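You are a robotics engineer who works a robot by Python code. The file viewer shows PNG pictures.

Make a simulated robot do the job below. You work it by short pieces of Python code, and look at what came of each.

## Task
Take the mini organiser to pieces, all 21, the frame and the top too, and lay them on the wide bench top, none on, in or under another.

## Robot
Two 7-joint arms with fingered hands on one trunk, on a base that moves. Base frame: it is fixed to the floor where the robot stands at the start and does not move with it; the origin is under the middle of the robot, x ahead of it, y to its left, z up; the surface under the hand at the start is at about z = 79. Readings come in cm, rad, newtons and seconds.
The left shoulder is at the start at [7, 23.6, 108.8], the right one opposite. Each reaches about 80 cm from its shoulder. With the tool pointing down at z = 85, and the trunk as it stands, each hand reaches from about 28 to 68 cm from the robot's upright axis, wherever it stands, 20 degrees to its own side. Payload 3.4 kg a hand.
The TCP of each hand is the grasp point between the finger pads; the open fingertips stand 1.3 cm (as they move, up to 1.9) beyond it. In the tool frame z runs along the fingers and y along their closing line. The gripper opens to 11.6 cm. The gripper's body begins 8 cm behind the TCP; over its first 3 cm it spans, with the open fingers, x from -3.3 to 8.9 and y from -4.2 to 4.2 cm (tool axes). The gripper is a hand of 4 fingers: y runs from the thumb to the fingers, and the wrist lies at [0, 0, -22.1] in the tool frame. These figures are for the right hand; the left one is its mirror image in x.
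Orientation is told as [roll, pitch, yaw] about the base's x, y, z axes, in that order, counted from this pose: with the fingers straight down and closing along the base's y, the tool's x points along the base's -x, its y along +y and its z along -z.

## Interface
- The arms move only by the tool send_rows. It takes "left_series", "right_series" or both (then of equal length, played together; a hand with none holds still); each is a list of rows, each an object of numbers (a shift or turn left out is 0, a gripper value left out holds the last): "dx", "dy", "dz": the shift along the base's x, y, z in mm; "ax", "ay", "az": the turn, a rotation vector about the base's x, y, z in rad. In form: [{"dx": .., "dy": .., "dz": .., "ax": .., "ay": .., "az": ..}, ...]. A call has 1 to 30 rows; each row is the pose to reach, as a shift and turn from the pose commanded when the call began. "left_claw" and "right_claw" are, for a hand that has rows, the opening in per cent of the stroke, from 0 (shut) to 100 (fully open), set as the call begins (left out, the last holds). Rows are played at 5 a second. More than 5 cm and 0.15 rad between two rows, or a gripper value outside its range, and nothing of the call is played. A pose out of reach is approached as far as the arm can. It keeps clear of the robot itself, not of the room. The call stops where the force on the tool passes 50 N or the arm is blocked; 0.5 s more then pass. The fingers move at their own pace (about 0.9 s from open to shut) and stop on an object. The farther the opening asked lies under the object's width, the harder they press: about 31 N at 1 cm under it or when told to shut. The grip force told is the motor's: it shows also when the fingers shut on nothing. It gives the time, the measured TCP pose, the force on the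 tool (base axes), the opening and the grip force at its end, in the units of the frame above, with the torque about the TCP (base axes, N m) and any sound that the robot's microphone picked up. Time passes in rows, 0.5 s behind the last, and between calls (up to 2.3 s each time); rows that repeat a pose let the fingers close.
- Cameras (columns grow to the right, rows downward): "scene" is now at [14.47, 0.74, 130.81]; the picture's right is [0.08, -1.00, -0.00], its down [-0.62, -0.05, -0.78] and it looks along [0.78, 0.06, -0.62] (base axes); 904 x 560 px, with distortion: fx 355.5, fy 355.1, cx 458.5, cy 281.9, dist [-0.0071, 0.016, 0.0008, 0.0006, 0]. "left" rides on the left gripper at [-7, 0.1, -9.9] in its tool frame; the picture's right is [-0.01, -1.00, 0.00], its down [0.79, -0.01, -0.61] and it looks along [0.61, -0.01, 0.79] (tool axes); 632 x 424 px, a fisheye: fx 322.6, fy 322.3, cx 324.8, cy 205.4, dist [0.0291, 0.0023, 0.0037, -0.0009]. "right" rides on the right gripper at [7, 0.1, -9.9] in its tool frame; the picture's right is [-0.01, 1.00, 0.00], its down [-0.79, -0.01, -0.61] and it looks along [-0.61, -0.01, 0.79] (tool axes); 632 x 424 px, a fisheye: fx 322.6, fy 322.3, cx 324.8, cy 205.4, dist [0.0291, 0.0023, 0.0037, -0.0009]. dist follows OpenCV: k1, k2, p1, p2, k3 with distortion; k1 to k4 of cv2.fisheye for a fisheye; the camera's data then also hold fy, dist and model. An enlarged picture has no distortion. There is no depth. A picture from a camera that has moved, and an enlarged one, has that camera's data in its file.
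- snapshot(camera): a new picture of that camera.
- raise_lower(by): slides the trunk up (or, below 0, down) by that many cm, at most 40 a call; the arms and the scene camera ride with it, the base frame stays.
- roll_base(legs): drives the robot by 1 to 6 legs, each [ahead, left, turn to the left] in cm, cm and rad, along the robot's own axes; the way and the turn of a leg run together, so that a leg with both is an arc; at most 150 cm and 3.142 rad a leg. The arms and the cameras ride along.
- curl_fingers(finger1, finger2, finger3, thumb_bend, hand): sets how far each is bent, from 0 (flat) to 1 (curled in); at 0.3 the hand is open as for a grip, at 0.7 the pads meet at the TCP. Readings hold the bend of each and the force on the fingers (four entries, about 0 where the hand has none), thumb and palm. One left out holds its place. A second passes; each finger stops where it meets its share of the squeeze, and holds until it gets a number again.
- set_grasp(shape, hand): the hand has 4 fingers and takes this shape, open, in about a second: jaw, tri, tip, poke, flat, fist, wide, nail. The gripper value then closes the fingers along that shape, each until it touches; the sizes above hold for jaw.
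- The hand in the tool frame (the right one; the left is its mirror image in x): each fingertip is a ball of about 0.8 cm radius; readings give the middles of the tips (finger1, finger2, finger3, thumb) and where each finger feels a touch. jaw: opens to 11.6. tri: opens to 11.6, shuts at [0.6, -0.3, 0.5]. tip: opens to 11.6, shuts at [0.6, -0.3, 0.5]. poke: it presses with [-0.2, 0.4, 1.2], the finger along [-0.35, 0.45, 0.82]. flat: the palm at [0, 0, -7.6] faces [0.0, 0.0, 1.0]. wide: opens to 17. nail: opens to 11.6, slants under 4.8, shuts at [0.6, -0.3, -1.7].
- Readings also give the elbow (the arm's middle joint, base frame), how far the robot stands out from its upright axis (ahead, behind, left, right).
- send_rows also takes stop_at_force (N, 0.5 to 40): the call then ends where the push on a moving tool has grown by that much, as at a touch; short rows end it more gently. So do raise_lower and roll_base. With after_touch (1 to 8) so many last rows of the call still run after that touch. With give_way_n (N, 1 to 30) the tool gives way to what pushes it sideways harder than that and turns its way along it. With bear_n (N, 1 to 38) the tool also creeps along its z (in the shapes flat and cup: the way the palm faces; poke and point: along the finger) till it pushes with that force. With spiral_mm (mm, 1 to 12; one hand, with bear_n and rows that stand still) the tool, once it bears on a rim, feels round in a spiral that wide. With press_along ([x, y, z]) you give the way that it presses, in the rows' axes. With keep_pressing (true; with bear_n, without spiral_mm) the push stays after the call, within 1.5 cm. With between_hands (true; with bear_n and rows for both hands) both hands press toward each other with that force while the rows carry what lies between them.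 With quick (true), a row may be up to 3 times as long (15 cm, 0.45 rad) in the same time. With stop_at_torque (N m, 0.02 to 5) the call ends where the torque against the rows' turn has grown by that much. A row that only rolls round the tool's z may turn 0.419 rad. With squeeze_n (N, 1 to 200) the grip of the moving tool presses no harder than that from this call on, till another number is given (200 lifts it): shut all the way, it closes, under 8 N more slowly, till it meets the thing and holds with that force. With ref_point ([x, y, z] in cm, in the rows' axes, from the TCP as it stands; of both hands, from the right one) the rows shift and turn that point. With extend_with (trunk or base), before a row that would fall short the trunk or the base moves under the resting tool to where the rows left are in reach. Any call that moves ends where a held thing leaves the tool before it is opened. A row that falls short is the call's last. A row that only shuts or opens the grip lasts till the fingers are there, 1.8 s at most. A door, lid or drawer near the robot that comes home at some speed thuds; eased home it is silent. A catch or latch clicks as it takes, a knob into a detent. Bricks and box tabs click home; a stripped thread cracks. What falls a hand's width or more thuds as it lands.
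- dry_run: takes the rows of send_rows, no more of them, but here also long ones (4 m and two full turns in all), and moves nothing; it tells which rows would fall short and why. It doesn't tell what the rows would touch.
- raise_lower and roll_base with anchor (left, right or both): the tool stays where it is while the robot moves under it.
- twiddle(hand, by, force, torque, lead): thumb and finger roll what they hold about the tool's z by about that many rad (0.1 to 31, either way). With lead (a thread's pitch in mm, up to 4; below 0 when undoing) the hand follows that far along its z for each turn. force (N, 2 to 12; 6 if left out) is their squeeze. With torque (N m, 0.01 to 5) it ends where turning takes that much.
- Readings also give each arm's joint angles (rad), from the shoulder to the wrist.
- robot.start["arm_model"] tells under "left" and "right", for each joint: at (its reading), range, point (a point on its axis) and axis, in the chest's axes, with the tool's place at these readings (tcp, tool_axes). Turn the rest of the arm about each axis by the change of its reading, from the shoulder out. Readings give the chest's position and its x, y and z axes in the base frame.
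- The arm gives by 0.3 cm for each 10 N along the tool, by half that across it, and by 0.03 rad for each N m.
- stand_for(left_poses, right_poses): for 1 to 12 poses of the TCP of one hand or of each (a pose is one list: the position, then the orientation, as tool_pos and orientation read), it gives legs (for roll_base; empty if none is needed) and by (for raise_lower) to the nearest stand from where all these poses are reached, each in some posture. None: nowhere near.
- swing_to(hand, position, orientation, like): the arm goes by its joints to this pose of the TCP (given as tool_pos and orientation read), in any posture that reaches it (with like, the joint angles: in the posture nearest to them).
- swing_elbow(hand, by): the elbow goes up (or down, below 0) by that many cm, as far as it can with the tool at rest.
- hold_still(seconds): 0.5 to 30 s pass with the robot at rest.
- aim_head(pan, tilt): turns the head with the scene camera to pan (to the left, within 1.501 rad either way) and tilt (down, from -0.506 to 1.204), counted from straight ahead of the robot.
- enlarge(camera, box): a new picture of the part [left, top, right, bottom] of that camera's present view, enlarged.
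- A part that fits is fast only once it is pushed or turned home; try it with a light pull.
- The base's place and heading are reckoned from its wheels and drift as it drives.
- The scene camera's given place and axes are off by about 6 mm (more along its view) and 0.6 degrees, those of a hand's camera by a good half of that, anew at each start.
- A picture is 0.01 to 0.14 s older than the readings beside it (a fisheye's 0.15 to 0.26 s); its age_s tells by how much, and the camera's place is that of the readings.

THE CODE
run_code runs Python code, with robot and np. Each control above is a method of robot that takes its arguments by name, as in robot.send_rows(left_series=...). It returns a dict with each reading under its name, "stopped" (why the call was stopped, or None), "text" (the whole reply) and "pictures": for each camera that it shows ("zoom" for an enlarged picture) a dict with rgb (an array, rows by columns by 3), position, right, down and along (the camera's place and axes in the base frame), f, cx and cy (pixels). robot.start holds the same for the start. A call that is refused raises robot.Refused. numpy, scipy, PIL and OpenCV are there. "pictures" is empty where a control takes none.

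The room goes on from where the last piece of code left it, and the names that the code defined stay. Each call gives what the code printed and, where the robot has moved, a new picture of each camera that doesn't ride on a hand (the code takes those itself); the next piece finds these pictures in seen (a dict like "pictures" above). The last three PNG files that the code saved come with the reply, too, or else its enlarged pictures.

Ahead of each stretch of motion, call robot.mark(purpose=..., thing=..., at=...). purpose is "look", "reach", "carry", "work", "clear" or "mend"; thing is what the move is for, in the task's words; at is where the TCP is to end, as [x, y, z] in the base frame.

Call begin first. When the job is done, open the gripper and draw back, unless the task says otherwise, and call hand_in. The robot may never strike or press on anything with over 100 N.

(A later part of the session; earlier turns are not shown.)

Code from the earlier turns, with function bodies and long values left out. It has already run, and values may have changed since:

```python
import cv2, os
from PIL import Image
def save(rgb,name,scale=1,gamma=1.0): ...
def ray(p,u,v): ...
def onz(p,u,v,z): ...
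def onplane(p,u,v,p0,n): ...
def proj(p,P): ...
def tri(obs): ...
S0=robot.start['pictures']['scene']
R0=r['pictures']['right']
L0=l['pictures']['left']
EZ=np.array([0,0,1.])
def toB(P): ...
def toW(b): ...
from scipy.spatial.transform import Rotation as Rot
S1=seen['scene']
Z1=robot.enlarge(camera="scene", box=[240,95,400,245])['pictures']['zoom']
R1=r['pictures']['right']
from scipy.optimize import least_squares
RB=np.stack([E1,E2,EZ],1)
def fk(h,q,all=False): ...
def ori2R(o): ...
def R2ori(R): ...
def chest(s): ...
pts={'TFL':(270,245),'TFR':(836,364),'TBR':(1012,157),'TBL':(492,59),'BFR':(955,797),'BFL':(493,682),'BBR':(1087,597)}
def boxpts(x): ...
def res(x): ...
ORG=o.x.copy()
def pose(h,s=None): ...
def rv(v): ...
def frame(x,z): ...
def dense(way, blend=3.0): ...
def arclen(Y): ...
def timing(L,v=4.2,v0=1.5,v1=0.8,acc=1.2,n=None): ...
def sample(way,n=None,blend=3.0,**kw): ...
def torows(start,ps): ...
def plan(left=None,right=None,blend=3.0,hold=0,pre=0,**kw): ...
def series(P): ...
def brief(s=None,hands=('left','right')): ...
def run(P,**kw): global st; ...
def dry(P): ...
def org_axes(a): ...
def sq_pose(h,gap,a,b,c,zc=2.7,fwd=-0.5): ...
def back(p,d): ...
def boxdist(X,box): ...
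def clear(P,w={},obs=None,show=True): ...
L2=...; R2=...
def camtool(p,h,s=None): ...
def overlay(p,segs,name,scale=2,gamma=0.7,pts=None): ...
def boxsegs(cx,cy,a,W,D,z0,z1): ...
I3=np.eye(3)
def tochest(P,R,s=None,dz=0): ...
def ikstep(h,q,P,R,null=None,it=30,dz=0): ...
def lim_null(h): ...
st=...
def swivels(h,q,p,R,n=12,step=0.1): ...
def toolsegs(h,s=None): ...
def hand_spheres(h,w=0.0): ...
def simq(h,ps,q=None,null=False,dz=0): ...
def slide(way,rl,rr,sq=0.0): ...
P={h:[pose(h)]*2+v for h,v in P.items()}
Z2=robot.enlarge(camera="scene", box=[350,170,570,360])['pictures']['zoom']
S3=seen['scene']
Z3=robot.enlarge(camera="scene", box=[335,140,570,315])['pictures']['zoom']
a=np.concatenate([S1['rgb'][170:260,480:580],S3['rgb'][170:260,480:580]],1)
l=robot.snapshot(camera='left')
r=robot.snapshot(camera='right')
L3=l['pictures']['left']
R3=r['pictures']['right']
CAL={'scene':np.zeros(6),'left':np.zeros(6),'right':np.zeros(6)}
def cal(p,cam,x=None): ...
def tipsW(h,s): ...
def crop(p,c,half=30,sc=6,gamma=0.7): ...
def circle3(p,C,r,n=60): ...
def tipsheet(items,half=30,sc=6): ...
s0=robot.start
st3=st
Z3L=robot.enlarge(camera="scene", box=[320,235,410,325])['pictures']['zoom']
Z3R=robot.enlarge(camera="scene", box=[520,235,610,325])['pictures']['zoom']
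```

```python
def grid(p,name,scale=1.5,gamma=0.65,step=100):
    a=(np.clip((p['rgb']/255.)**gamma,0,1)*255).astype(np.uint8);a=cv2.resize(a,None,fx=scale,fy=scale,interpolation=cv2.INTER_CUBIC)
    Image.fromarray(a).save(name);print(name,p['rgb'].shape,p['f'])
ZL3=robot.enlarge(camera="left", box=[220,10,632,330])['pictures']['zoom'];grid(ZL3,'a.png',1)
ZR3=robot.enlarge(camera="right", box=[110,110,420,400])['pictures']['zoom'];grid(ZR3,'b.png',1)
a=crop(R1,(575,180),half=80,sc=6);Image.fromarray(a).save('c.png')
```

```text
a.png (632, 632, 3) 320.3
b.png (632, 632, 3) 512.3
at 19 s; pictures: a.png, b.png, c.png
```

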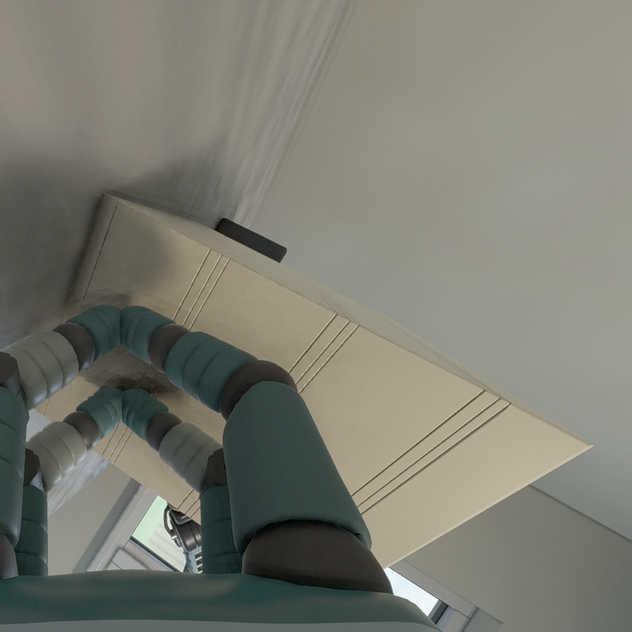

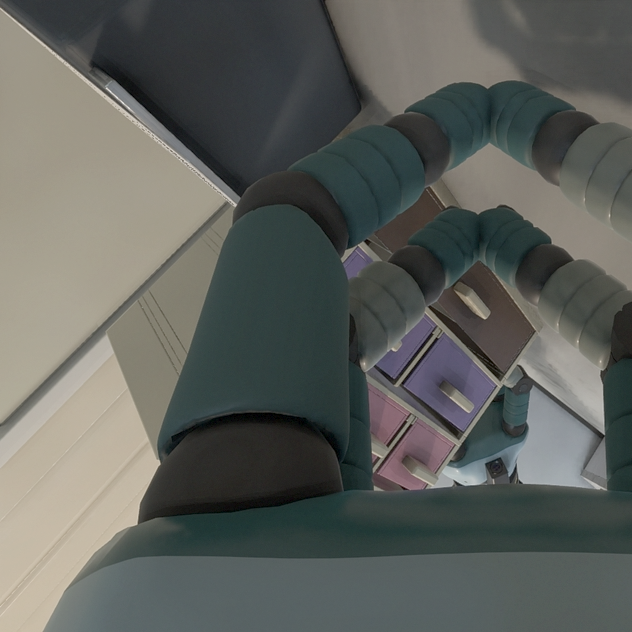

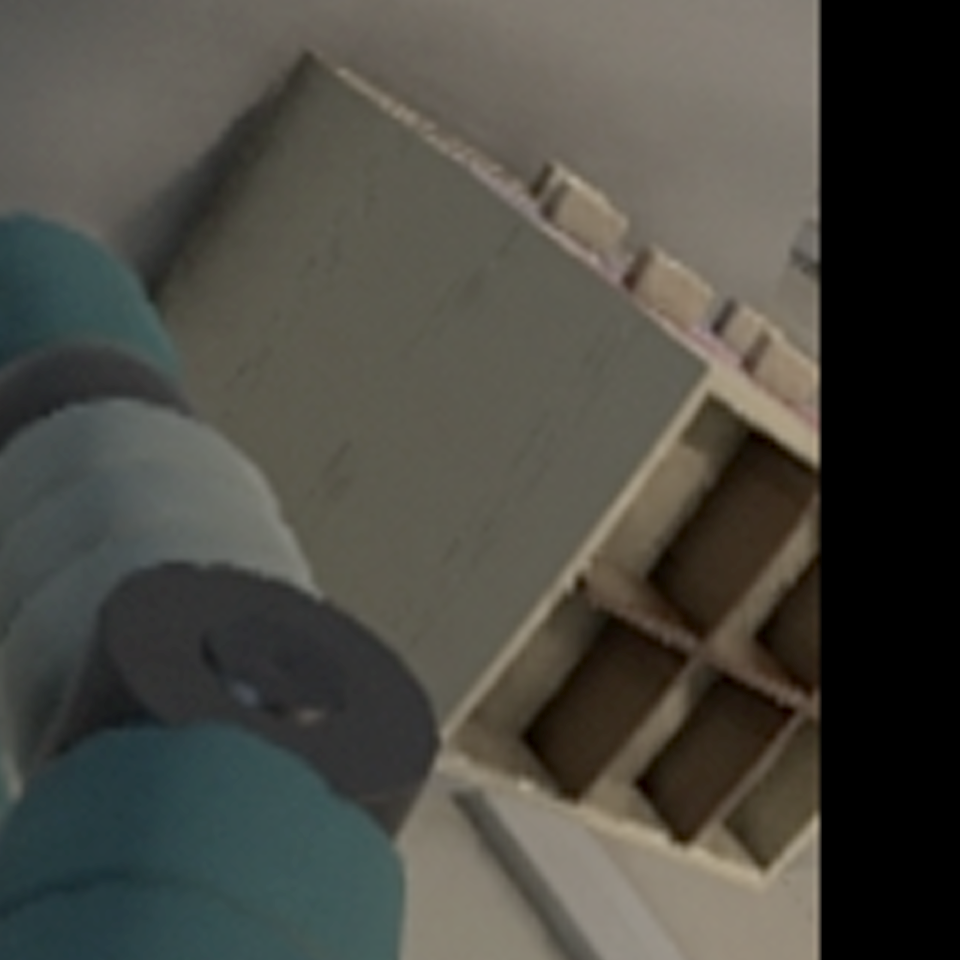

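```python
def us(u,v,s): return np.array([(u+0.5)/s-0.5,(v+0.5)/s-0.5])
CN={'TFL':(-1,-1,1),'TFR':(1,-1,1),'TBR':(1,1,1),'TBL':(-1,1,1),'BFR':(1,-1,0),'BFL':(-1,-1,0),'BBR':(1,1,0),'BBL':(-1,1,0)}
OB=[] # (pic,cam,kind,data,uv,sigma)
for k,v in pts.items(): OB.append((Z1,'scene','org',(0,k),us(*v,1.5),1.5))
for k,v in dict(TBL=(166,228),TBR=(694,50),TFR=(885,241),TFL=(317,464),BFL=(400,806),BFR=(845,598)).items(): OB.append((Z3,'scene','org',(1,k),us(*v,1.5),1.2))
for k,v in dict(TBL=(1138,600)).items(): OB.append((L2,'left','org',(0,k),us(*v,2),1.0))
for k,v in dict(BBR=(635,249),TBR=(190,608)).items(): OB.append((R2,'right','org',(0,k),us(*v,2),1.2))
for k,v in dict(BFR=(307,48),TFR=(708,368),TBL=(763,886)).items(): OB.append((R1,'right','org',(0,k),np.array(v)/6+np.array([575,180])-80,0.8))
for k,v in dict(BBL=(104,193),TBL=(592,446)).items(): OB.append((ZL3,'left','org',(1,k),np.array(v,float),1.2))
for k,v in dict(TBR=(106,332),BFL=(540,329)).items(): OB.append((ZR3,'right','org',(1,k),np.array(v,float),1.5))
def tipobs(p,cam,h,s,i,duv,sig):
    C=tipsW(h,s)[i].mean(0) if isinstance(i,list) else tipsW(h,s)[i]
    OB.append((p,cam,'tip',(C,ori2R(s[h+'_orientation'])[:,2]),proj(p,C)[0]+np.array(duv),sig))
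for i,d_ in enumerate([(26,34),(22,14),(29,20),(26,31)]): tipobs(L0,'left','left',s0,i,np.array(d_)/6,1.3)
for i,d_ in enumerate([(38,27),(43,1),(106,3),(107,40)]): tipobs(R0,'right','right',s0,i,np.array(d_)/6,1.3)
tipobs(Z3L,'scene','left',st3,[1,2],(-17,-4.5),3);tipobs(Z3R,'scene','right',st3,[1,2],(-6.5,-9.7),3)
for i,d_ in enumerate([(-77,-55),(-70,-57),(-20,-40),(-20,-42)]): tipobs(S0,'scene','left',s0,i,np.array(d_)/10,1.0)
for i,d_ in enumerate([(-7,-18),(-13,-20),(-12,-15),(-8,-22)]): tipobs(S0,'scene','right',s0,i,np.array(d_)/10,1.0)
def unpack(x): return {'scene':x[0:6],'left':x[6:12],'right':x[12:18]},x[18],x[19:22],x[22],x[23:].reshape(-1,3)
def resid(x):
    C,zb,dim,dz,OP=unpack(x);r=[]
    for p,cam,kind,dat,uv,sig in OB:
        if kind=='org':
            cx,cy,a=OP[dat[0]];i,j,k=CN[dat[1]];u,v=org_axes(a);X=toW(np.array([cx,cy,zb])+u*i*dim[0]/2+v*j*dim[1]/2+EZ*k*dim[2])
        elif kind=='tip': X=dat[0]-dat[1]*dz
        r+=list((proj(cal(p,cam,C[cam]),X)[0]-uv)/sig)
    for cam,s in (('scene',1),('left',0.55),('right',0.55)): r+=list(C[cam][:3]/(0.6*s))+list(C[cam][3:]/(0.0105*s))
    r+=[(zb-79)/0.5,(dz-0.2)/0.2]
    return np.array(r)
x0=np.concatenate([np.zeros(18),[79,18.3,11,17,0.2],ORG[:3],[36,27,0.47]])
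o=least_squares(resid,x0,loss='soft_l1');C,zb,dim,dz,OP=unpack(o.x)
for k in C: print(k,C[k][:3],np.degrees(C[k][3:]))
print(zb,dim,dz,OP,np.degrees(OP[:,2]));print(o.fun)
cov=np.linalg.inv(o.jac.T@o.jac);print(np.sqrt(np.diag(cov)))
```

```text
scene [-0.47 -0.05  0.29] [-0.25  0.76  0.01]
left [-0.23 -0.15 -0.12] [-0.17  0.12  0.16]
right [-0.64 -0.03 -0.61] [0.18 0.12 0.31]
79.16198910814109 [17.95 10.95 16.64] 0.100584326751708 [[17.8  40.8  -0.32]
 [35.96 26.23  0.53]] [-18.24  30.43]
[-0.13  0.12 -0.04  1.18 -0.25  0.8   0.1   0.25 -0.13 -0.08 -0.81 -1.06  0.52 -2.84  0.7   0.38  0.31  0.01 -0.22 -1.05 -0.57 -0.24  0.44  0.19 -1.48  0.52
  2.3   1.54 -0.59 -1.49 -0.43  0.03 -0.5   0.68  0.82 -0.77 -0.36  0.65  0.18 -0.24 -0.19  0.05  0.31  0.07  2.28 -2.28  0.   -0.74  0.49  1.4  -1.14 -0.11
 -0.34 -0.58 -0.07  0.37 -0.37  0.83 -0.79  2.01  0.9  -1.1  -0.61 -1.02 -0.25  0.62  1.99  0.4   0.65  0.53 -0.56 -0.35 -0.52 -0.13  0.73 -0.36  1.   -0.2
  0.47 -0.39  0.34  0.3  -0.78 -0.08  0.49 -0.41  1.26  0.02 -0.7  -0.46 -0.38 -0.53  0.36  0.49 -1.95 -0.09 -1.84  0.53  0.36  0.93  0.32 -0.5 ]
[0.16 0.14 0.11 0.   0.   0.   0.09 0.09 0.07 0.01 0.01 0.   0.06 0.08 0.08 0.   0.   0.   0.06 0.05 0.06 0.06 0.07 0.08 0.08 0.   0.04 0.05 0.  ]
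at 19 s; pictures: none, as the robot has not moved
```

```python
CAL.update({k:v.copy() for k,v in C.items()});ZB=79.15
Sc=cal(S1,'scene')
for n,(u,v) in dict(FL=(155,415),FR=(824,417),BR=(666,152),bx1=(489,248),bx2=(554,248)).items(): print(n,toB(onz(Sc,u,v,ZB)))
Zc=cal(Z3,'scene')
lab=tri([(Zc,*us(939,449,1.5)),(cal(R1,'right'),1366/1.3-632,83/1.3)]);print('label',toB(lab[0]),lab[1])
lab=tri([(Zc,*us(1164,451,1.5)),(cal(R1,'right'),1280/1.3-632,80/1.3)]);print('label',toB(lab[0]),lab[1])
print(toB(onz(Zc,*us(1165,522,1.5),ZB)),toB(onz(Zc,*us(1160,192,1.5),85.6)),toB(onz(Zc,*us(855,192,1.5),85.6)))
OW,OD=18.0,11.0
oc=np.array([OP[1][0],OP[1][1],ZB]);oa=OP[1][2];u_,v_=org_axes(oa)
pp=np.radians(30)
Rg=frame(EZ,u_*np.cos(pp)-EZ*np.sin(pp))
G=(oc-u_*(OW/2-1.8)+EZ*3.9,Rg);G0=(G[0]-u_*5.2+EZ*0.8,Rg)
OBS={'bench':(45,30.5,0,90,61,70,ZB),'printer':(53.7,36,0,12.5,12,ZB,85.8),'label':(53.7,29,0,10,4.5,84.5,85.8),'wall':(45,72,0,300,20,0,250),'org':(oc[0],oc[1],oa,OW,OD,ZB,96)}
pl=pose('left')
P=plan(left=[(pl[0]-u_*1.5+EZ*0.8,Rot.from_rotvec(0.2*Rot.from_matrix(Rg@pl[1].T).as_rotvec()).as_matrix()@pl[1]),G0])
print(G,G0);clear(P,{'left':0});clear({'left':P['left'][3:]},{'left':6});clear({'left':P['left'][6:]},{'left':11.6});dry(P)
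Q,m,EL,E=simq('left',P['left']);print(Q[-1],m.min(0))
```

```text
FL [ 0.86  0.08 79.15]
FR [90.32 -0.45 79.15]
BR [91.07 60.43 79.15]
bx1 [47.17 29.84 79.15]
bx2 [59.26 29.86 79.15]
label [49.32 26.44 86.57] [0.13154458028348465, 0.1315445802834747]
label [56.88 26.39 86.62] [0.05226389363779454, 0.05226389363778569]
[59.15 29.92 79.15] [59.44 41.61 85.6 ] [47.34 41.53 85.6 ]
(array([29.75, 22.58, 83.05]), array([[ 0.43,  0.51,  0.75],
       [ 0.25, -0.86,  0.44],
       [ 0.87,  0.  , -0.5 ]])) (array([25.27, 19.95, 83.85]), array([[ 0.43,  0.51,  0.75],
       [ 0.25, -0.86,  0.44],
       [ 0.87,  0.  , -0.5 ]]))
clear {'left:bench': (0.96, 0), 'left:org': (0.2, 0), 'hands': (25.6, 0)}
clear {'left:bench': (-0.05, 0), 'left:org': (-0.27, 0), 'hands': (24.7, 8)}
clear {'left:bench': (-0.06, 0), 'left:org': (0.13, 0), 'hands': (24.0, 5)}
DRY 12 rows: every row is in reach
left fingertips at the last pose, as now bent (base frame): [[67.3, -3.3, 82.1], [68.8, -4.4, 85.4], [69.5, -3.6, 85.4], [67.9, -2.5, 82.1]]
[ 2.04  1.19 -2.59  2.05  0.11  0.21 -0.35] [ 0.92  1.29 -0.02  0.45  2.57  1.8   1.85]
at 19 s; pictures: scene
```

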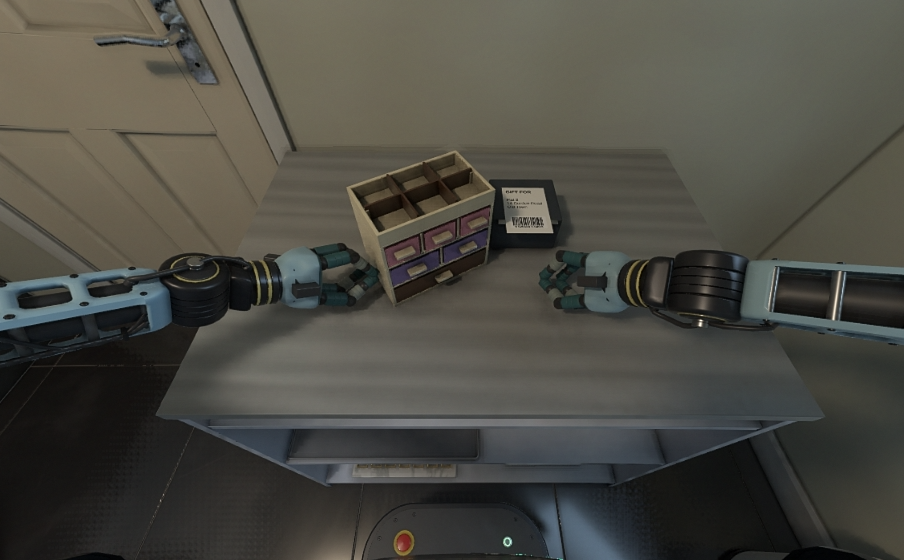

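```python
OBS['printer']=(53.3,36,0,12.5,12.2,ZB,86.8);OBS['label']=(53.2,28.6,0,10,4.5,85.5,86.8)
P=plan(left=[G0]);clear(P,{'left':0});d=dry(P)
robot.mark(purpose="mend",thing="mini organiser",at=list(map(float,toW(G[0]))))
run(P)
st=robot.set_grasp(shape='wide',hand='left');brief(hands=['left']);print(st['left_fingertips'])
L4=cal(robot.snapshot(camera='left')['pictures']['left'],'left')
overlay(L4,boxsegs(oc[0],oc[1],oa,OW,OD,ZB,ZB+16.65),'a.png',pts=tipsW('left',st));pass
```

```text
clear {'left:bench': (0.78, 0), 'left:org': (-0.11, 0), 'hands': (25.3, 0)}
DRY 12 rows: every row is in reach
left fingertips at the last pose, as now bent (base frame): [[67.3, -3.3, 82.1], [68.8, -4.4, 85.4], [69.5, -3.6, 85.4], [67.9, -2.5, 82.1]]
t 22.9 stopped: None chest z 108.85
  left P [25.48 19.87 84.04] z [ 0.74  0.44 -0.5 ] x [0.43 0.26 0.87] F [ 1.    0.36 -0.3 ] T [ 0.04 -0.01  0.  ] w 0.0 g 14.8 ff [0.0, 0.0, 0.0, 0.0, 0.1, 0.1]
     q [2.051, 1.208, -2.585, 2.072, 0.049, 0.192, -0.293] elbow [ -7.34  -9.67 111.51]
  >> left joints allow a turn about the tool's z of: [3.665, -3.142]
t 23.8 stopped: None chest z 108.85
  left P [25.48 19.86 84.04] z [ 0.74  0.44 -0.5 ] x [0.43 0.26 0.87] F [-0.48 -0.13 -0.1 ] T [ 0.02  0.   -0.01] w 16.52 g 0.1 ff [0.0, 0.0, 0.0, 0.1, 0.1, 0.0]
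     q [2.051, 1.208, -2.585, 2.072, 0.047, 0.194, -0.291] elbow [ -7.7   -9.92 111.7 ]
[[-1.88, 8.88, -0.95], [1.89, 8.91, -0.9], [1.88, -9.01, -0.91], [-1.87, -8.82, -0.84]]
at 24 s; pictures: scene, a.png
```

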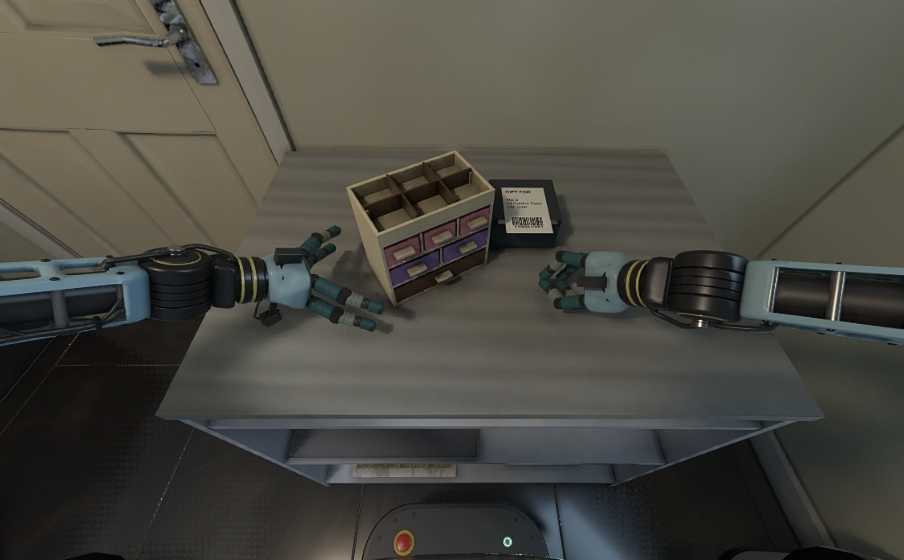

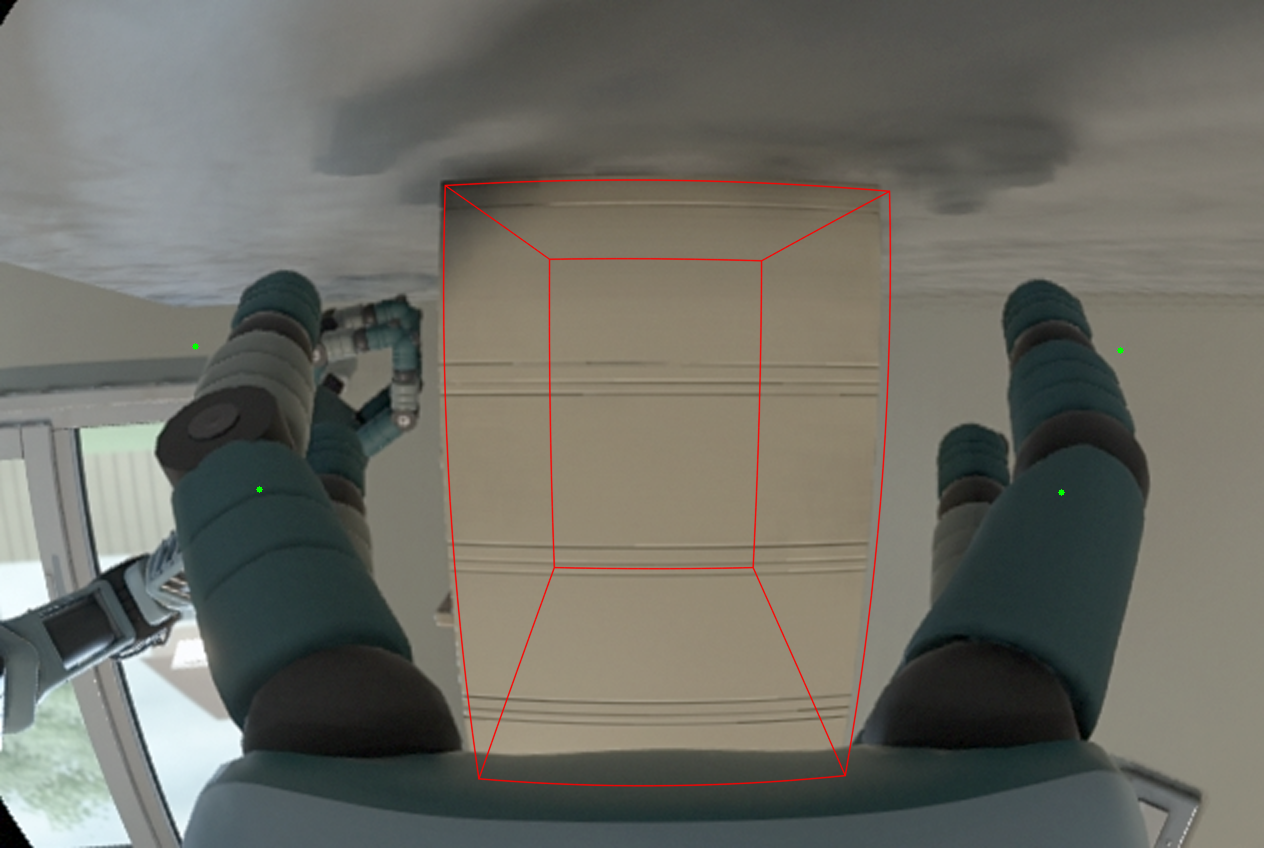

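```python
oc=oc-v_*0.15
G=(oc-u_*(OW/2-2.0)+EZ*3.95,Rg)
P=plan(left=[G],v=2.0);dry(P)
run(P,left_claw=88)
P={'left':[pose('left')]}
run(P,left_claw=0,squeeze_n=16);print(st['left_fingertips'])
Z4=robot.enlarge(camera="scene", box=[300,170,520,345])['pictures']['zoom'];save(Z4['rgb'],'a.png',1.5,0.7)
```

```text
DRY 4 rows: every row is in reach
left fingertips at the last pose, as now bent (base frame): [[65.5, -12.2, 81.9], [66.9, -13.5, 85.2], [78.0, 0.7, 85.1], [76.5, 1.7, 81.8]]
t 25.2 stopped: None chest z 108.85
  left P [29.94 22.57 83.07] z [ 0.75  0.44 -0.5 ] x [0.43 0.26 0.86] F [ 0.83  0.21 -1.2 ] T [-0.01  0.03  0.01] w 15.09 g 0.0 ff [0.0, 0.0, 0.0, 0.0, 0.0, 0.0]
     q [1.815, 1.047, -2.339, 1.983, 0.129, 0.108, -0.307] elbow [ -5.18  -5.1  110.57]
  >> left joints allow a turn about the tool's z of: [3.84, -4.014]
t 27.3 stopped: None chest z 108.85
  left P [29.8  22.33 83.01] z [ 0.75  0.43 -0.5 ] x [0.43 0.26 0.86] F [-3.24 -1.41  1.  ] T [-0.07  0.05 -0.03] w 10.94 g 15.9 ff [15.1, 18.8, 19.7, 0.0, 13.9, 0.1]
     q [1.819, 1.049, -2.344, 1.983, 0.129, 0.11, -0.307] elbow [ -5.17  -5.46 110.57]
  >> left_mean force: [-0.25, 0.96, 0.04]
  >> left_touch: [[-1.7, 5.39, -0.96], [1.86, 5.41, -3.16], [1.88, -5.56, -3.08], [-1.78, -5.58, -0.91]]
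  >> right_mean force: [-0.24, -0.12, -0.03]
  >> left joints allow a turn about the tool's z of: [3.84, -4.014]
[[-1.87, 6.24, 0.63], [1.84, 6.58, 0.34], [1.88, -6.95, 0.07], [-1.94, -6.39, 0.44]]
at 27 s; pictures: scene, a.png
```

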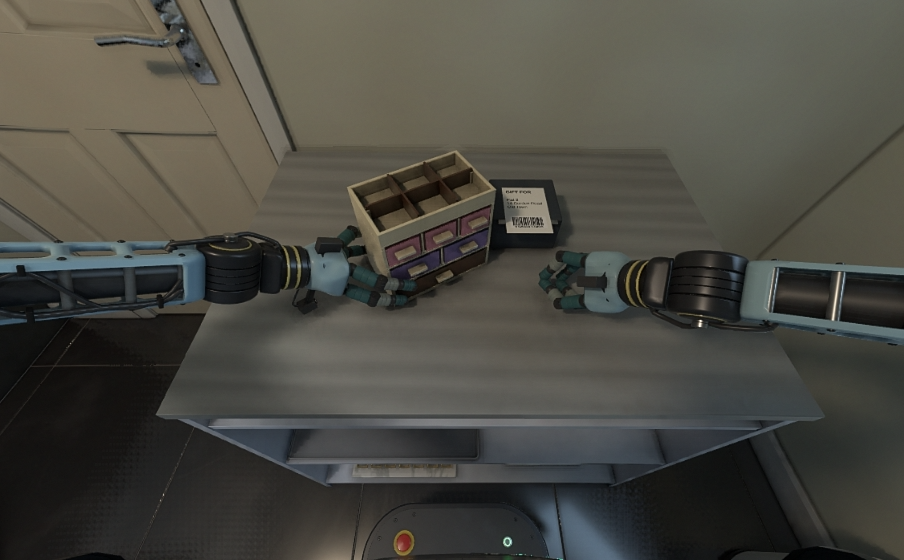

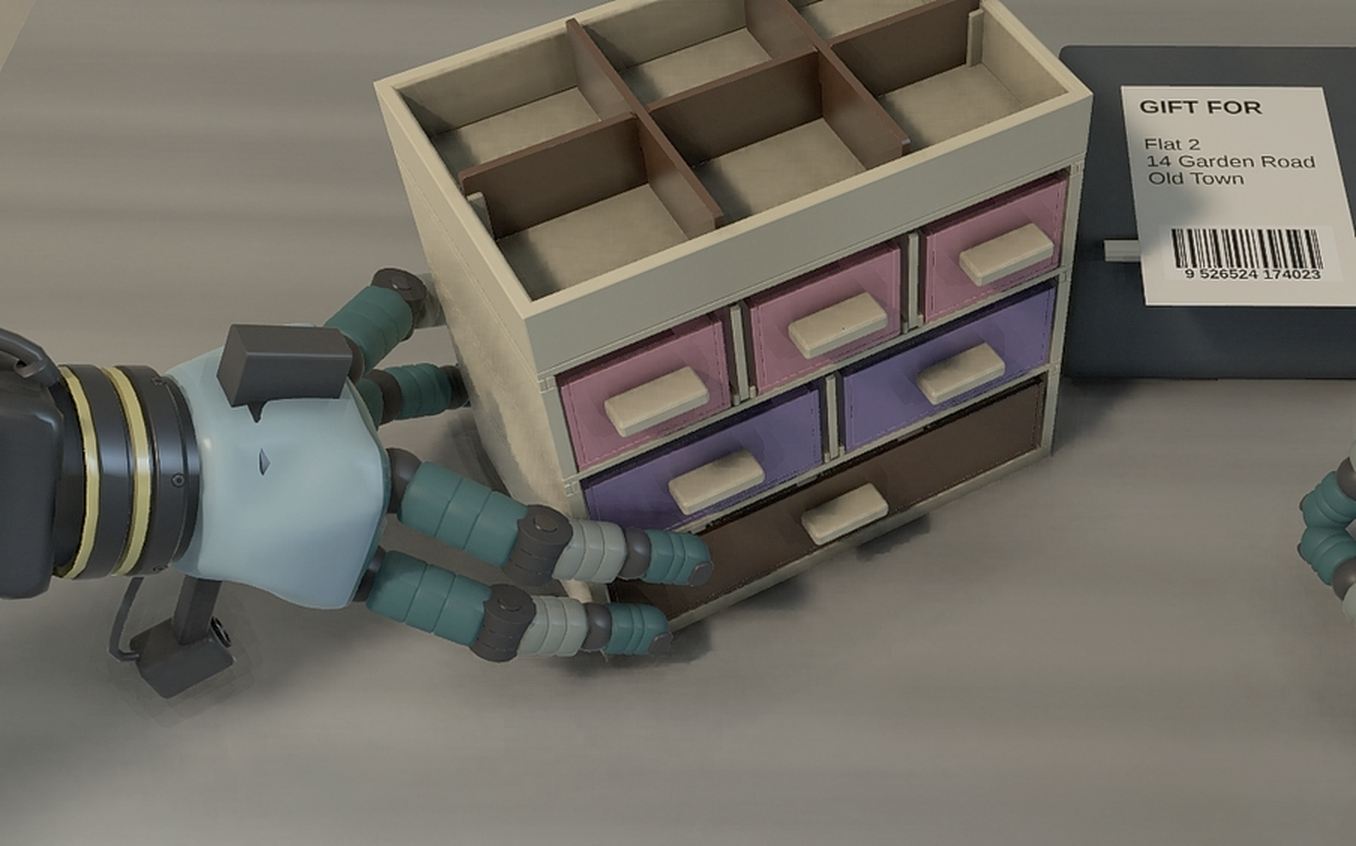

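```python
pl=pose('left');mid=oc.copy()
way=[(mid,I3),(np.array([36.3,22.0,ZB]),rv([0,0,-oa*0.4])),(np.array([37.5,19.6,ZB]),rv([0,0,-oa]))]
ps=sample(way,blend=3,v=1.6,v0=0.5,v1=0.4,acc=0.4)
P={'left':[(p+R@(pl[0]-mid),R@pl[1]) for p,R in ps]}
for p,R in ps[::2]:
    cs=np.array([p+R@(u_*9+v_*t) for t in np.linspace(-5.5,5.5,12)])+EZ*7
    print(p,boxdist(cs,OBS['printer']).min().round(1),boxdist(cs,OBS['label']).min().round(1))
d=dry(P)
if 'every row is in reach' in d['text']:
    robot.mark(purpose="carry",thing="mini organiser",at=list(map(float,toW(P['left'][-1][0]))))
    run(P);print(st['left_fingertips'])
Z4=cal(robot.enlarge(camera="scene", box=[345,170,535,340])['pictures']['zoom'],'scene');overlay(Z4,boxsegs(37.5,19.6,0,OW,OD,ZB,ZB+16.65),'a.png',1.5);pass
```

```text
[36.06 25.7  79.15] 2.6 1.9
[36.15 24.23 79.15] 3.3 2.8
[36.32 22.57 79.15] 3.6 3.5
[36.59 21.44 79.15] 3.2 3.5
[36.95 20.7  79.15] 3.2 3.0
[37.25 20.11 79.15] 3.9 2.3
[37.44 19.72 79.15] 4.6 2.1
DRY 14 rows: every row is in reach
left fingertips at the last pose, as now bent (base frame): [[63.9, -9.6, 81.1], [64.2, -11.2, 84.6], [76.8, -6.2, 84.6], [75.6, -4.8, 81.2]]
t 30.4 stopped: None chest z 108.82
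  left P [30.27 19.57 83.07] z [ 0.86  0.01 -0.5 ] x [0.5  0.01 0.86] F [-1.87 -0.12  3.3 ] T [0.04 0.19 0.36] w 10.97 g 16.2 ff [16.6, 15.5, 16.7, 0.0, 17.7, 0.0]
     q [1.705, 0.949, -2.204, 1.677, -0.202, 0.742, -0.225] elbow [ -3.45  -2.55 109.56]
  >> left_touch: [[-1.74, 5.23, -0.69], [1.99, 5.37, -2.9], [1.88, -5.56, -3.15], [-1.8, -5.63, -0.94]]
  >> left joints allow a turn about the tool's z of: [3.142, -3.491]
[[-1.88, 6.04, 0.56], [1.84, 6.58, 0.34], [1.88, -6.95, 0.07], [-1.86, -6.37, 0.53]]
at 30 s; pictures: scene, a.png
```

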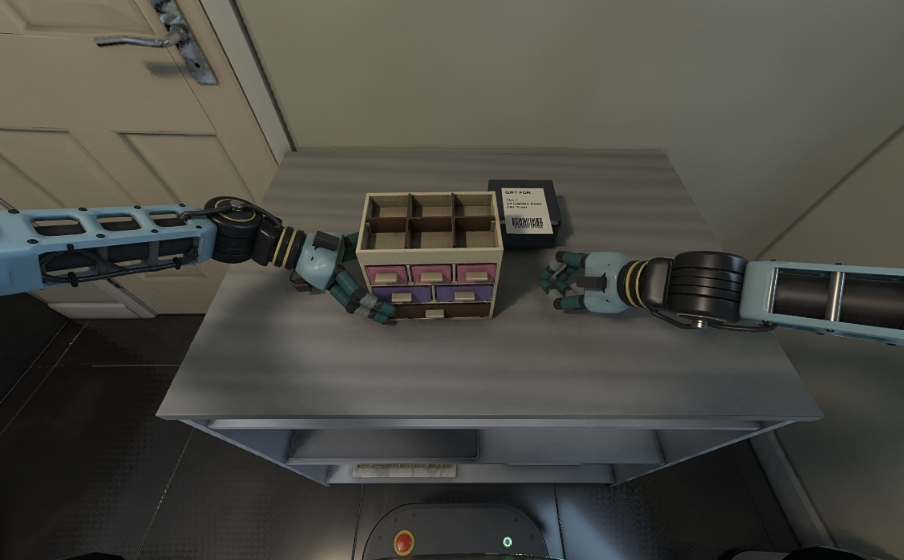

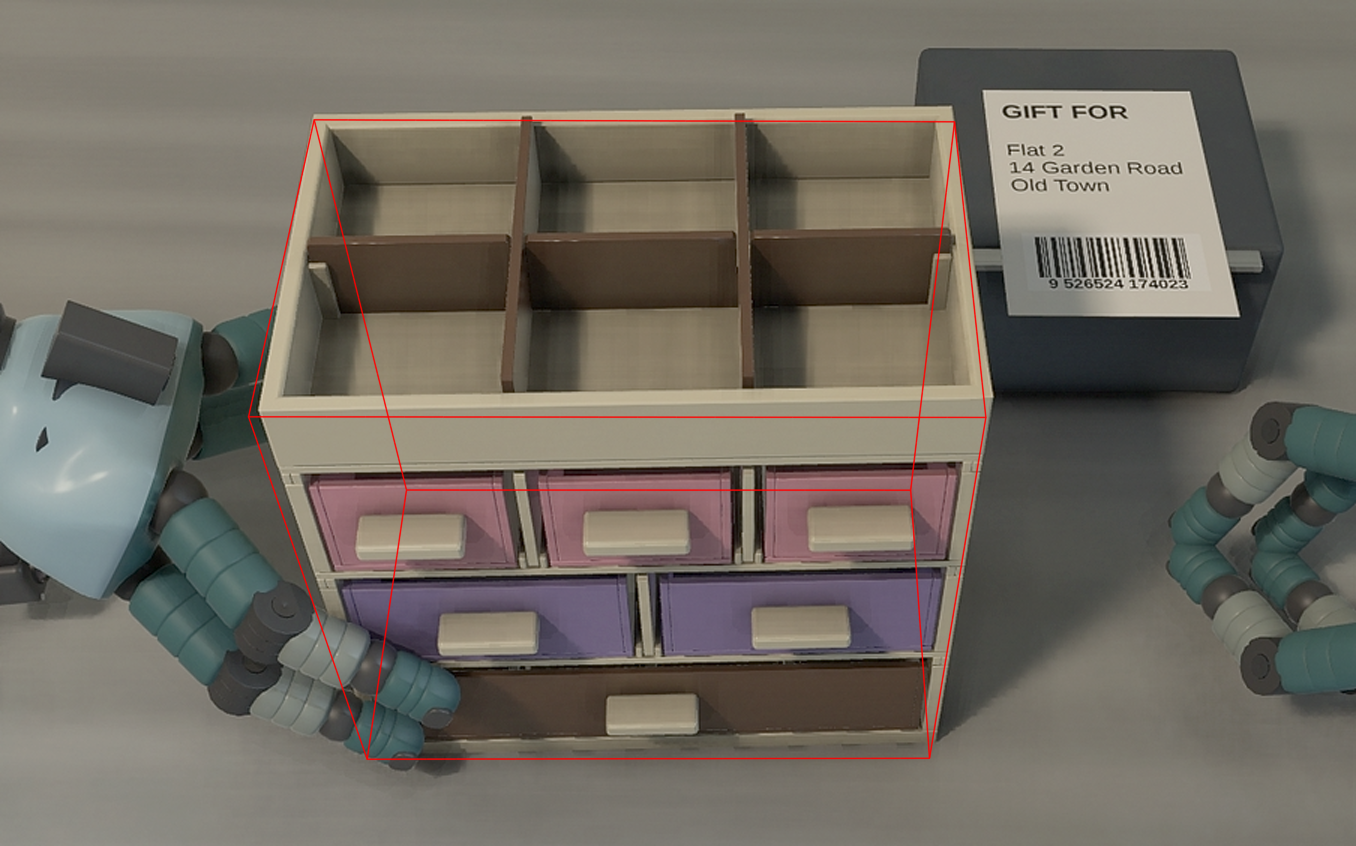

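```python
def fitrect(p,corners,z,x0,W=18.0,D=11.0,free=False):
    def f(x):
        u,v=org_axes(x[2]);zz=x[3] if free else z
        return np.concatenate([proj(p,toW(np.array([x[0],x[1],zz])+u*i*W/2+v*j*D/2))[0]-uv for (i,j),uv in corners.items()])
    o=least_squares(f,list(x0)+([z] if free else []));print('fit',o.x,np.degrees(o.x[2]).round(2),'res',o.fun);return o.x
cs={(-1,1):us(316,115,1.5),(1,1):us(952,106,1.5),(1,-1):us(993,396,1.5),(-1,-1):us(259,411,1.5)}
x=fitrect(Z4,cs,ZB+16.65,[37.5,20,0]);fitrect(Z4,cs,ZB+16.65,[37.5,20,0],free=True)
oc=np.array([x[0],x[1],0]);oa=x[2];u_,v_=org_axes(oa)
def loc(P): d=toB(P)-oc; return np.array([d@u_,d@v_,d[2]])
def OP_(a,b,z): return oc+u_*a+v_*b+EZ*z
def onv(p,uv,b): return loc(onplane(p,*uv,toW(OP_(0,b,0)),RB@v_))
print('long top L/R',onv(Z4,us(309,241,1.5),0),onv(Z4,us(950,231,1.5),0),'bottom',onv(Z4,us(630,308,1.5),-0.15))
for n,uv in dict(cLf=(507,382),cLb=(527,118),cRf=(748,377),cRb=(740,115)).items(): print(n,loc(onz(Z4,*us(*uv,1.5),96.1)))
for n,uv in dict(topbot=(620,466),sh3=(620,571),sh2=(620,661),base=(620,750),pinktop=(640,476),purptop=(780,576),browntop=(780,668)).items(): print(n,onv(Z4,us(*uv,1.5),-5.5))
def vert(xdir):  # tool down, tool x along xdir
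    return frame(xdir,-EZ)
RA=vert(v_)
OBS['org']=(oc[0],oc[1],oa,OW,OD,ZB,96.1)
H=(OP_(2.9,0,100.5),RA)
P=plan(right=[(np.array([53,20,99]),Rot.from_rotvec(0.55*Rot.from_matrix(RA@pose('right')[1].T).as_rotvec()).as_matrix()@pose('right')[1]),(OP_(3.5,0,103),RA),H],blend=4)
clear(P,{'right':2.2});dry(P);Q,m,EL,E=simq('right',P['right']);print(Q[-1],m.min(0))
```

```text
fit [37.62 20.03  0.02] 1.41 res [-1.14 -0.26 -0.1   0.22  0.34  0.69  0.74 -0.7 ]
fit [37.62 20.04  0.02 95.79] 1.41 res [-1.07 -0.21 -0.17  0.27  0.25  0.67  0.83 -0.71]
long top L/R [-8.41  0.   96.18] [ 8.4   0.   96.19] bottom [-0.16 -0.15 93.67]
cLf [-2.98 -4.99 96.1 ]
cLb [-2.97  4.87 96.1 ]
cRf [ 2.94 -4.97 96.1 ]
cRb [ 2.97  4.88 96.1 ]
topbot [-0.36 -5.5  93.39]
sh3 [-0.62 -5.5  88.8 ]
sh2 [-0.89 -5.5  84.23]
base [-1.19 -5.5  78.99]
pinktop [ 0.13 -5.5  92.97]
purptop [ 3.83 -5.5  88.41]
browntop [ 3.9  -5.5  83.66]
clear {'right:bench': (1.38, 0), 'right:label': (3.01, 1), 'right:org': (2.79, 15), 'hands': (14.1, 15)}
DRY 16 rows: every row is in reach
right fingertips at the last pose, as now bent (base frame): [[76.0, -16.9, 100.0], [72.5, -18.1, 100.1], [72.1, -17.2, 100.1], [75.7, -15.9, 100.1]]
[ 2.23  0.1  -2.04  1.31 -0.83  1.44 -0.6 ] [ 0.55  0.5  -0.07  0.28  0.64  0.54  1.77]
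at 30 s; pictures: scene
```

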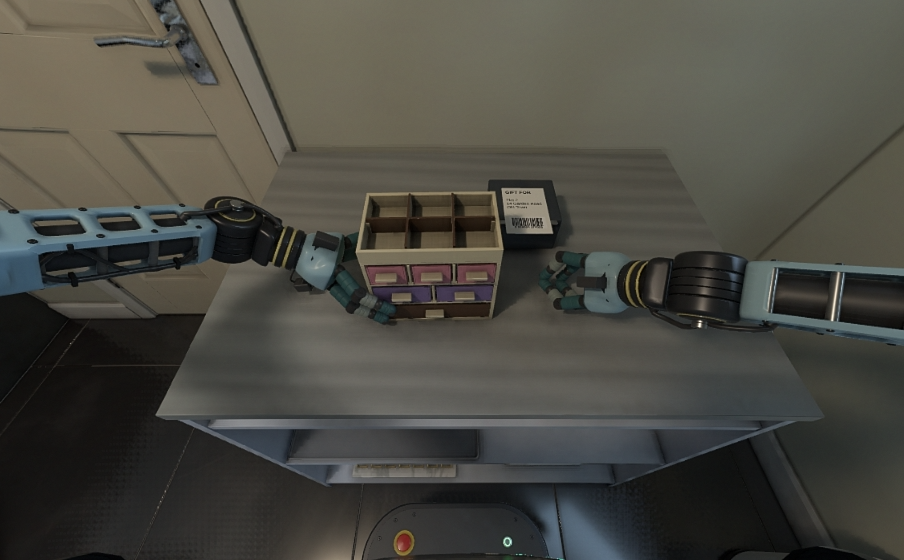

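```python
def snap(h): return cal(robot.snapshot(camera=h)['pictures'][h],h)
def zoom(cam,box): return cal(robot.enlarge(camera=cam,box=[int(round(b)) for b in box])['pictures']['zoom'],cam)
def zoomat(cam,Pb,half,asp=1.0):
    p=snap(cam);c=proj(p,toW(Pb))[0];Hh,Ww=p['rgb'].shape[:2]
    return zoom(cam,[max(0,c[0]-half*asp),max(0,c[1]-half),min(Ww,c[0]+half*asp),min(Hh,c[1]+half)])
def seg(a,b): return (toW(OP_(*a)),toW(OP_(*b)))
def mark(p,t,P): robot.mark(purpose=p,thing=t,at=list(map(float,toW(P))))
H=(OP_(2.95,0,99.5),RA)
P=plan(right=[(np.array([53,19,99]),Rot.from_rotvec(0.55*Rot.from_matrix(RA@pose('right')[1].T).as_rotvec()).as_matrix()@pose('right')[1]),(OP_(4.5,0,102.5),RA),H],blend=3)
clear(P,{'right':2.2})
mark('reach','short divider of the top',OP_(2.95,0,95.7))
run(P,right_claw=20,squeeze_n=10);print(st['right_fingertips'])
Rp=snap('right')
sg=boxsegs(oc[0],oc[1],oa,OW,OD,93.4,95.8)+[seg((s*2.95,-4.95,96.18),(s*2.95,4.95,96.18)) for s in(-1,1)]+[seg((-8.4,0,96.18),(8.4,0,96.18))]
overlay(Rp,sg,'a.png',pts=tipsW('right',st))
Zs=zoomat('scene',OP_(2,0,97),55,1.6);overlay(Zs,sg,'b.png',1.5,pts=tipsW('right',st));pass
```

```text
clear {'right:bench': (1.39, 0), 'right:label': (3.18, 1), 'right:org': (1.79, 15), 'hands': (13.6, 15)}
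t 34.2 stopped: None chest z 108.74
  right P [40.59 20.27 99.56] z [ 0.   -0.01 -1.  ] x [-0.02  1.   -0.01] F [-0.13 -0.06  0.6 ] T [ 0.02  0.02 -0.02] w 2.28 g 0.0 ff [0.0, 0.0, 0.0, 0.0, 0.0, 0.0]
     q [2.126, 0.154, -1.901, 1.337, -0.983, 1.499, -0.52] elbow [ 66.44   3.44 122.43]
  >> left_touch: [[-1.85, 5.36, -0.73], [1.89, 5.41, -2.9], [1.89, -5.68, -3.09], [-1.8, -5.74, -0.84]]
  >> right joints allow a turn about the tool's z of: [3.84, -2.443]
[[1.96, 1.99, 0.39], [-1.88, 2.0, 0.5], [-1.92, -1.94, 0.47], [1.93, -1.92, 0.49]]
at 34 s; pictures: scene, a.png, b.png
```

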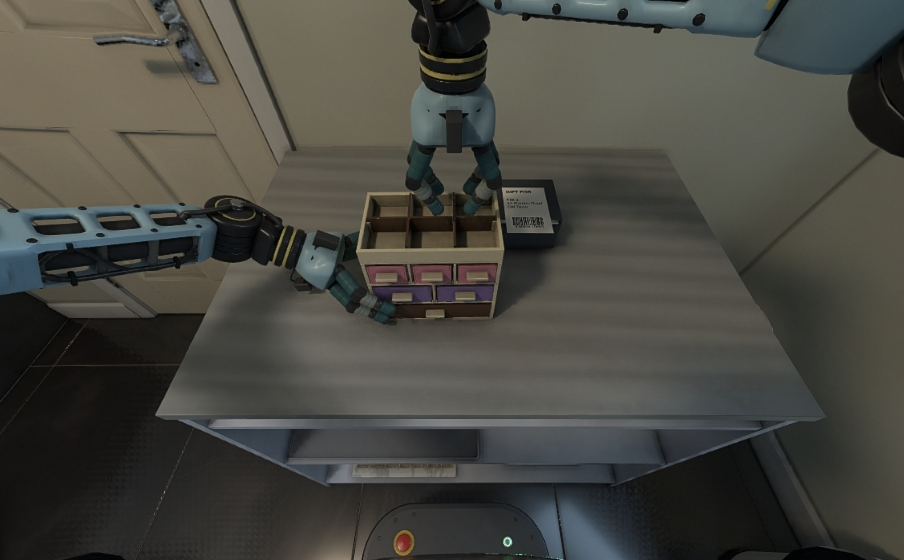

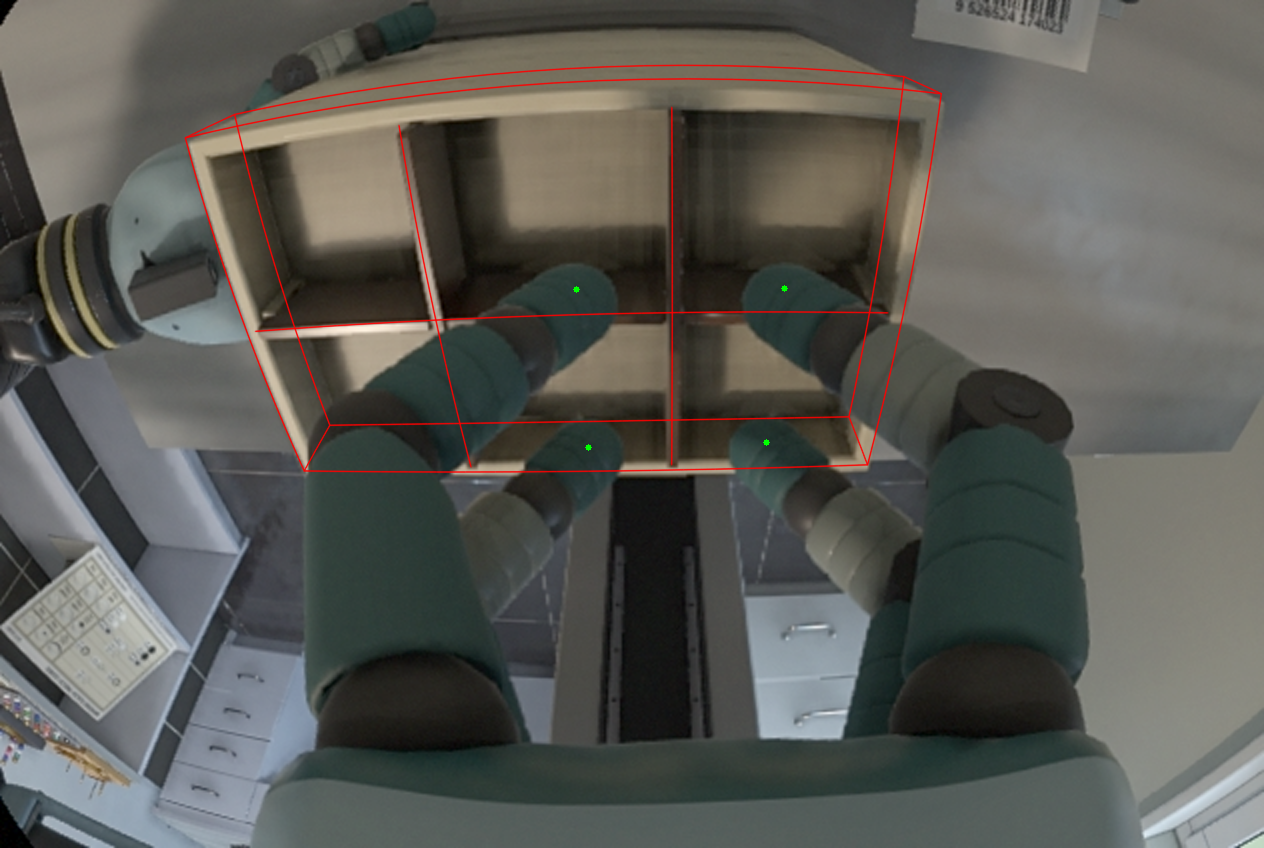

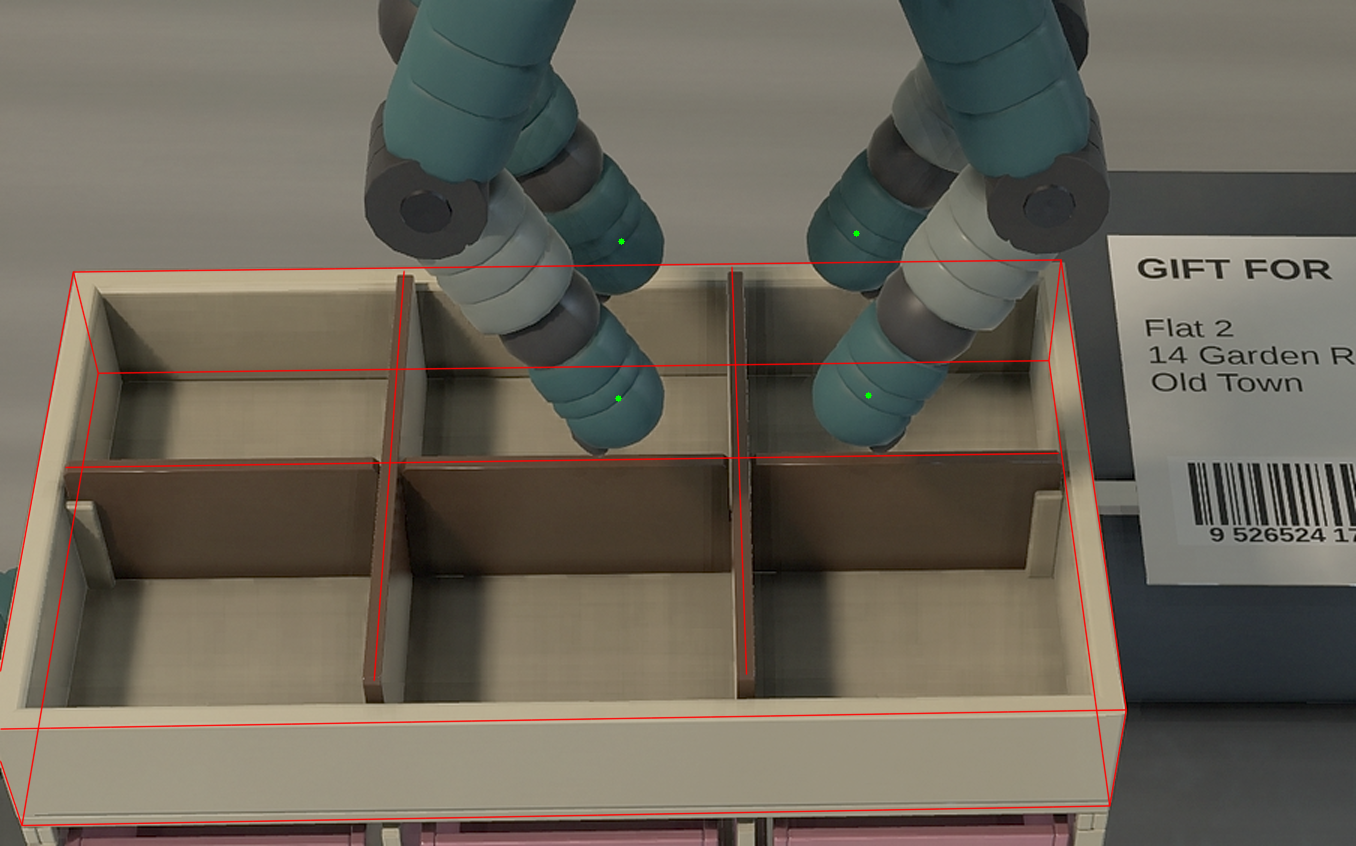

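```python
Zt=camtool(Zs,'right')
for uv,xx in (((427,210),-2.85),((1048,205),-2.85),((552,333),-1.9),((925,320),-1.9),((592,447),-1.9)): print(onplane(Zt,*us(*uv,1.5),[xx,0,0],[1,0,0]))
G=(OP_(2.95,0,95.7),RA)
run(plan(right=[G],v=2.0),stop_at_force=5)
run({'right':[pose('right')]},right_claw=0,squeeze_n=10);print(st['right_fingertips'])
mark('carry','short divider of the top',OP_(2.95,0,99.5))
p=pose('right')
run(plan(right=[(p[0]+EZ*3.8,p[1])],v=1.5,v0=0.6),stop_at_force=6)
Zs=zoomat('scene',OP_(2,0,97),55,1.6);overlay(Zs,[],'b.png',1.5);pass
```

```text
[-2.85 -4.5  -3.92]
[-2.85  4.35 -3.88]
[-1.9  -2.91 -0.85]
[-1.9   2.8  -1.01]
[-1.9  -2.41  1.49]
t 36.2 stopped: None chest z 108.74
  right P [40.67 20.12 95.67] z [ 0.  0. -1.] x [-0.03  1.    0.  ] F [-0.17  0.39 -0.8 ] T [-0.01 -0.01  0.  ] w 2.28 g 0.1 ff [0.0, 0.0, 0.1, 0.0, 0.0, 0.0]
     q [2.077, 0.166, -1.932, 1.408, -1.035, 1.414, -0.489] elbow [ 66.49   4.1  121.24]
  >> left_touch: [[-1.88, 5.27, -0.69], [1.89, 5.3, -2.91], [1.91, -5.67, -3.0], [-1.81, -5.73, -0.82]]
  >> right joints allow a turn about the tool's z of: [3.84, -2.618]
t 37.8 stopped: None chest z 108.74
  right P [40.66 20.1  95.66] z [ 0.  0. -1.] x [-0.03  1.    0.  ] F [0.52 0.23 0.4 ] T [-0.06  0.   -0.01] w 0.0 g 10.0 ff [8.0, 8.1, 8.0, 0.0, 8.1, 0.1]
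     q [2.077, 0.166, -1.932, 1.408, -1.035, 1.414, -0.489] elbow [ 66.49   4.1  121.24]
  >> left_mean force: [0.59, 0.68, 3.54]
  >> left_touch: [[-1.79, 5.31, -0.68], [1.87, 5.44, -2.85], [1.84, -5.65, -2.98], [-1.84, -5.73, -0.84]]
  >> right_mean force: [0.15, -0.2, 0.32]
  >> right_touch: [[1.91, 0.37, 0.36], [-1.84, 0.2, 0.37], [-1.9, -0.2, 0.4], [1.71, 0.0, 0.38]]
  >> right joints allow a turn about the tool's z of: [3.84, -2.618]
[[1.94, 0.82, 0.43], [-1.95, 0.66, 0.3], [-1.92, -0.7, 0.43], [1.92, -0.59, 0.35]]
t 39.8 stopped: None chest z 108.74
  right P [40.51 20.07 99.48] z [ 0.  0. -1.] x [-0.03  1.    0.  ] F [-0.76  0.51  1.  ] T [ 0.01 -0.01 -0.01] w 0.0 g 10.4 ff [8.4, 8.5, 8.4, 0.1, 8.5, 0.1]
     q [2.122, 0.164, -1.887, 1.36, -1.0, 1.496, -0.511] elbow [ 66.58   3.33 122.3 ]
  >> left_touch: [[-1.81, 5.32, -0.72], [1.84, 5.37, -2.89], [1.93, -5.57, -3.02], [-1.81, -5.72, -0.81]]
  >> right_touch: [[1.85, 0.27, 0.47], [-1.76, 0.17, 0.45], [-1.85, -0.07, 0.44], [1.77, 0.0, 0.42]]
  >> right joints allow a turn about the tool's z of: [3.84, -2.443]
at 40 s; pictures: scene, b.png
```

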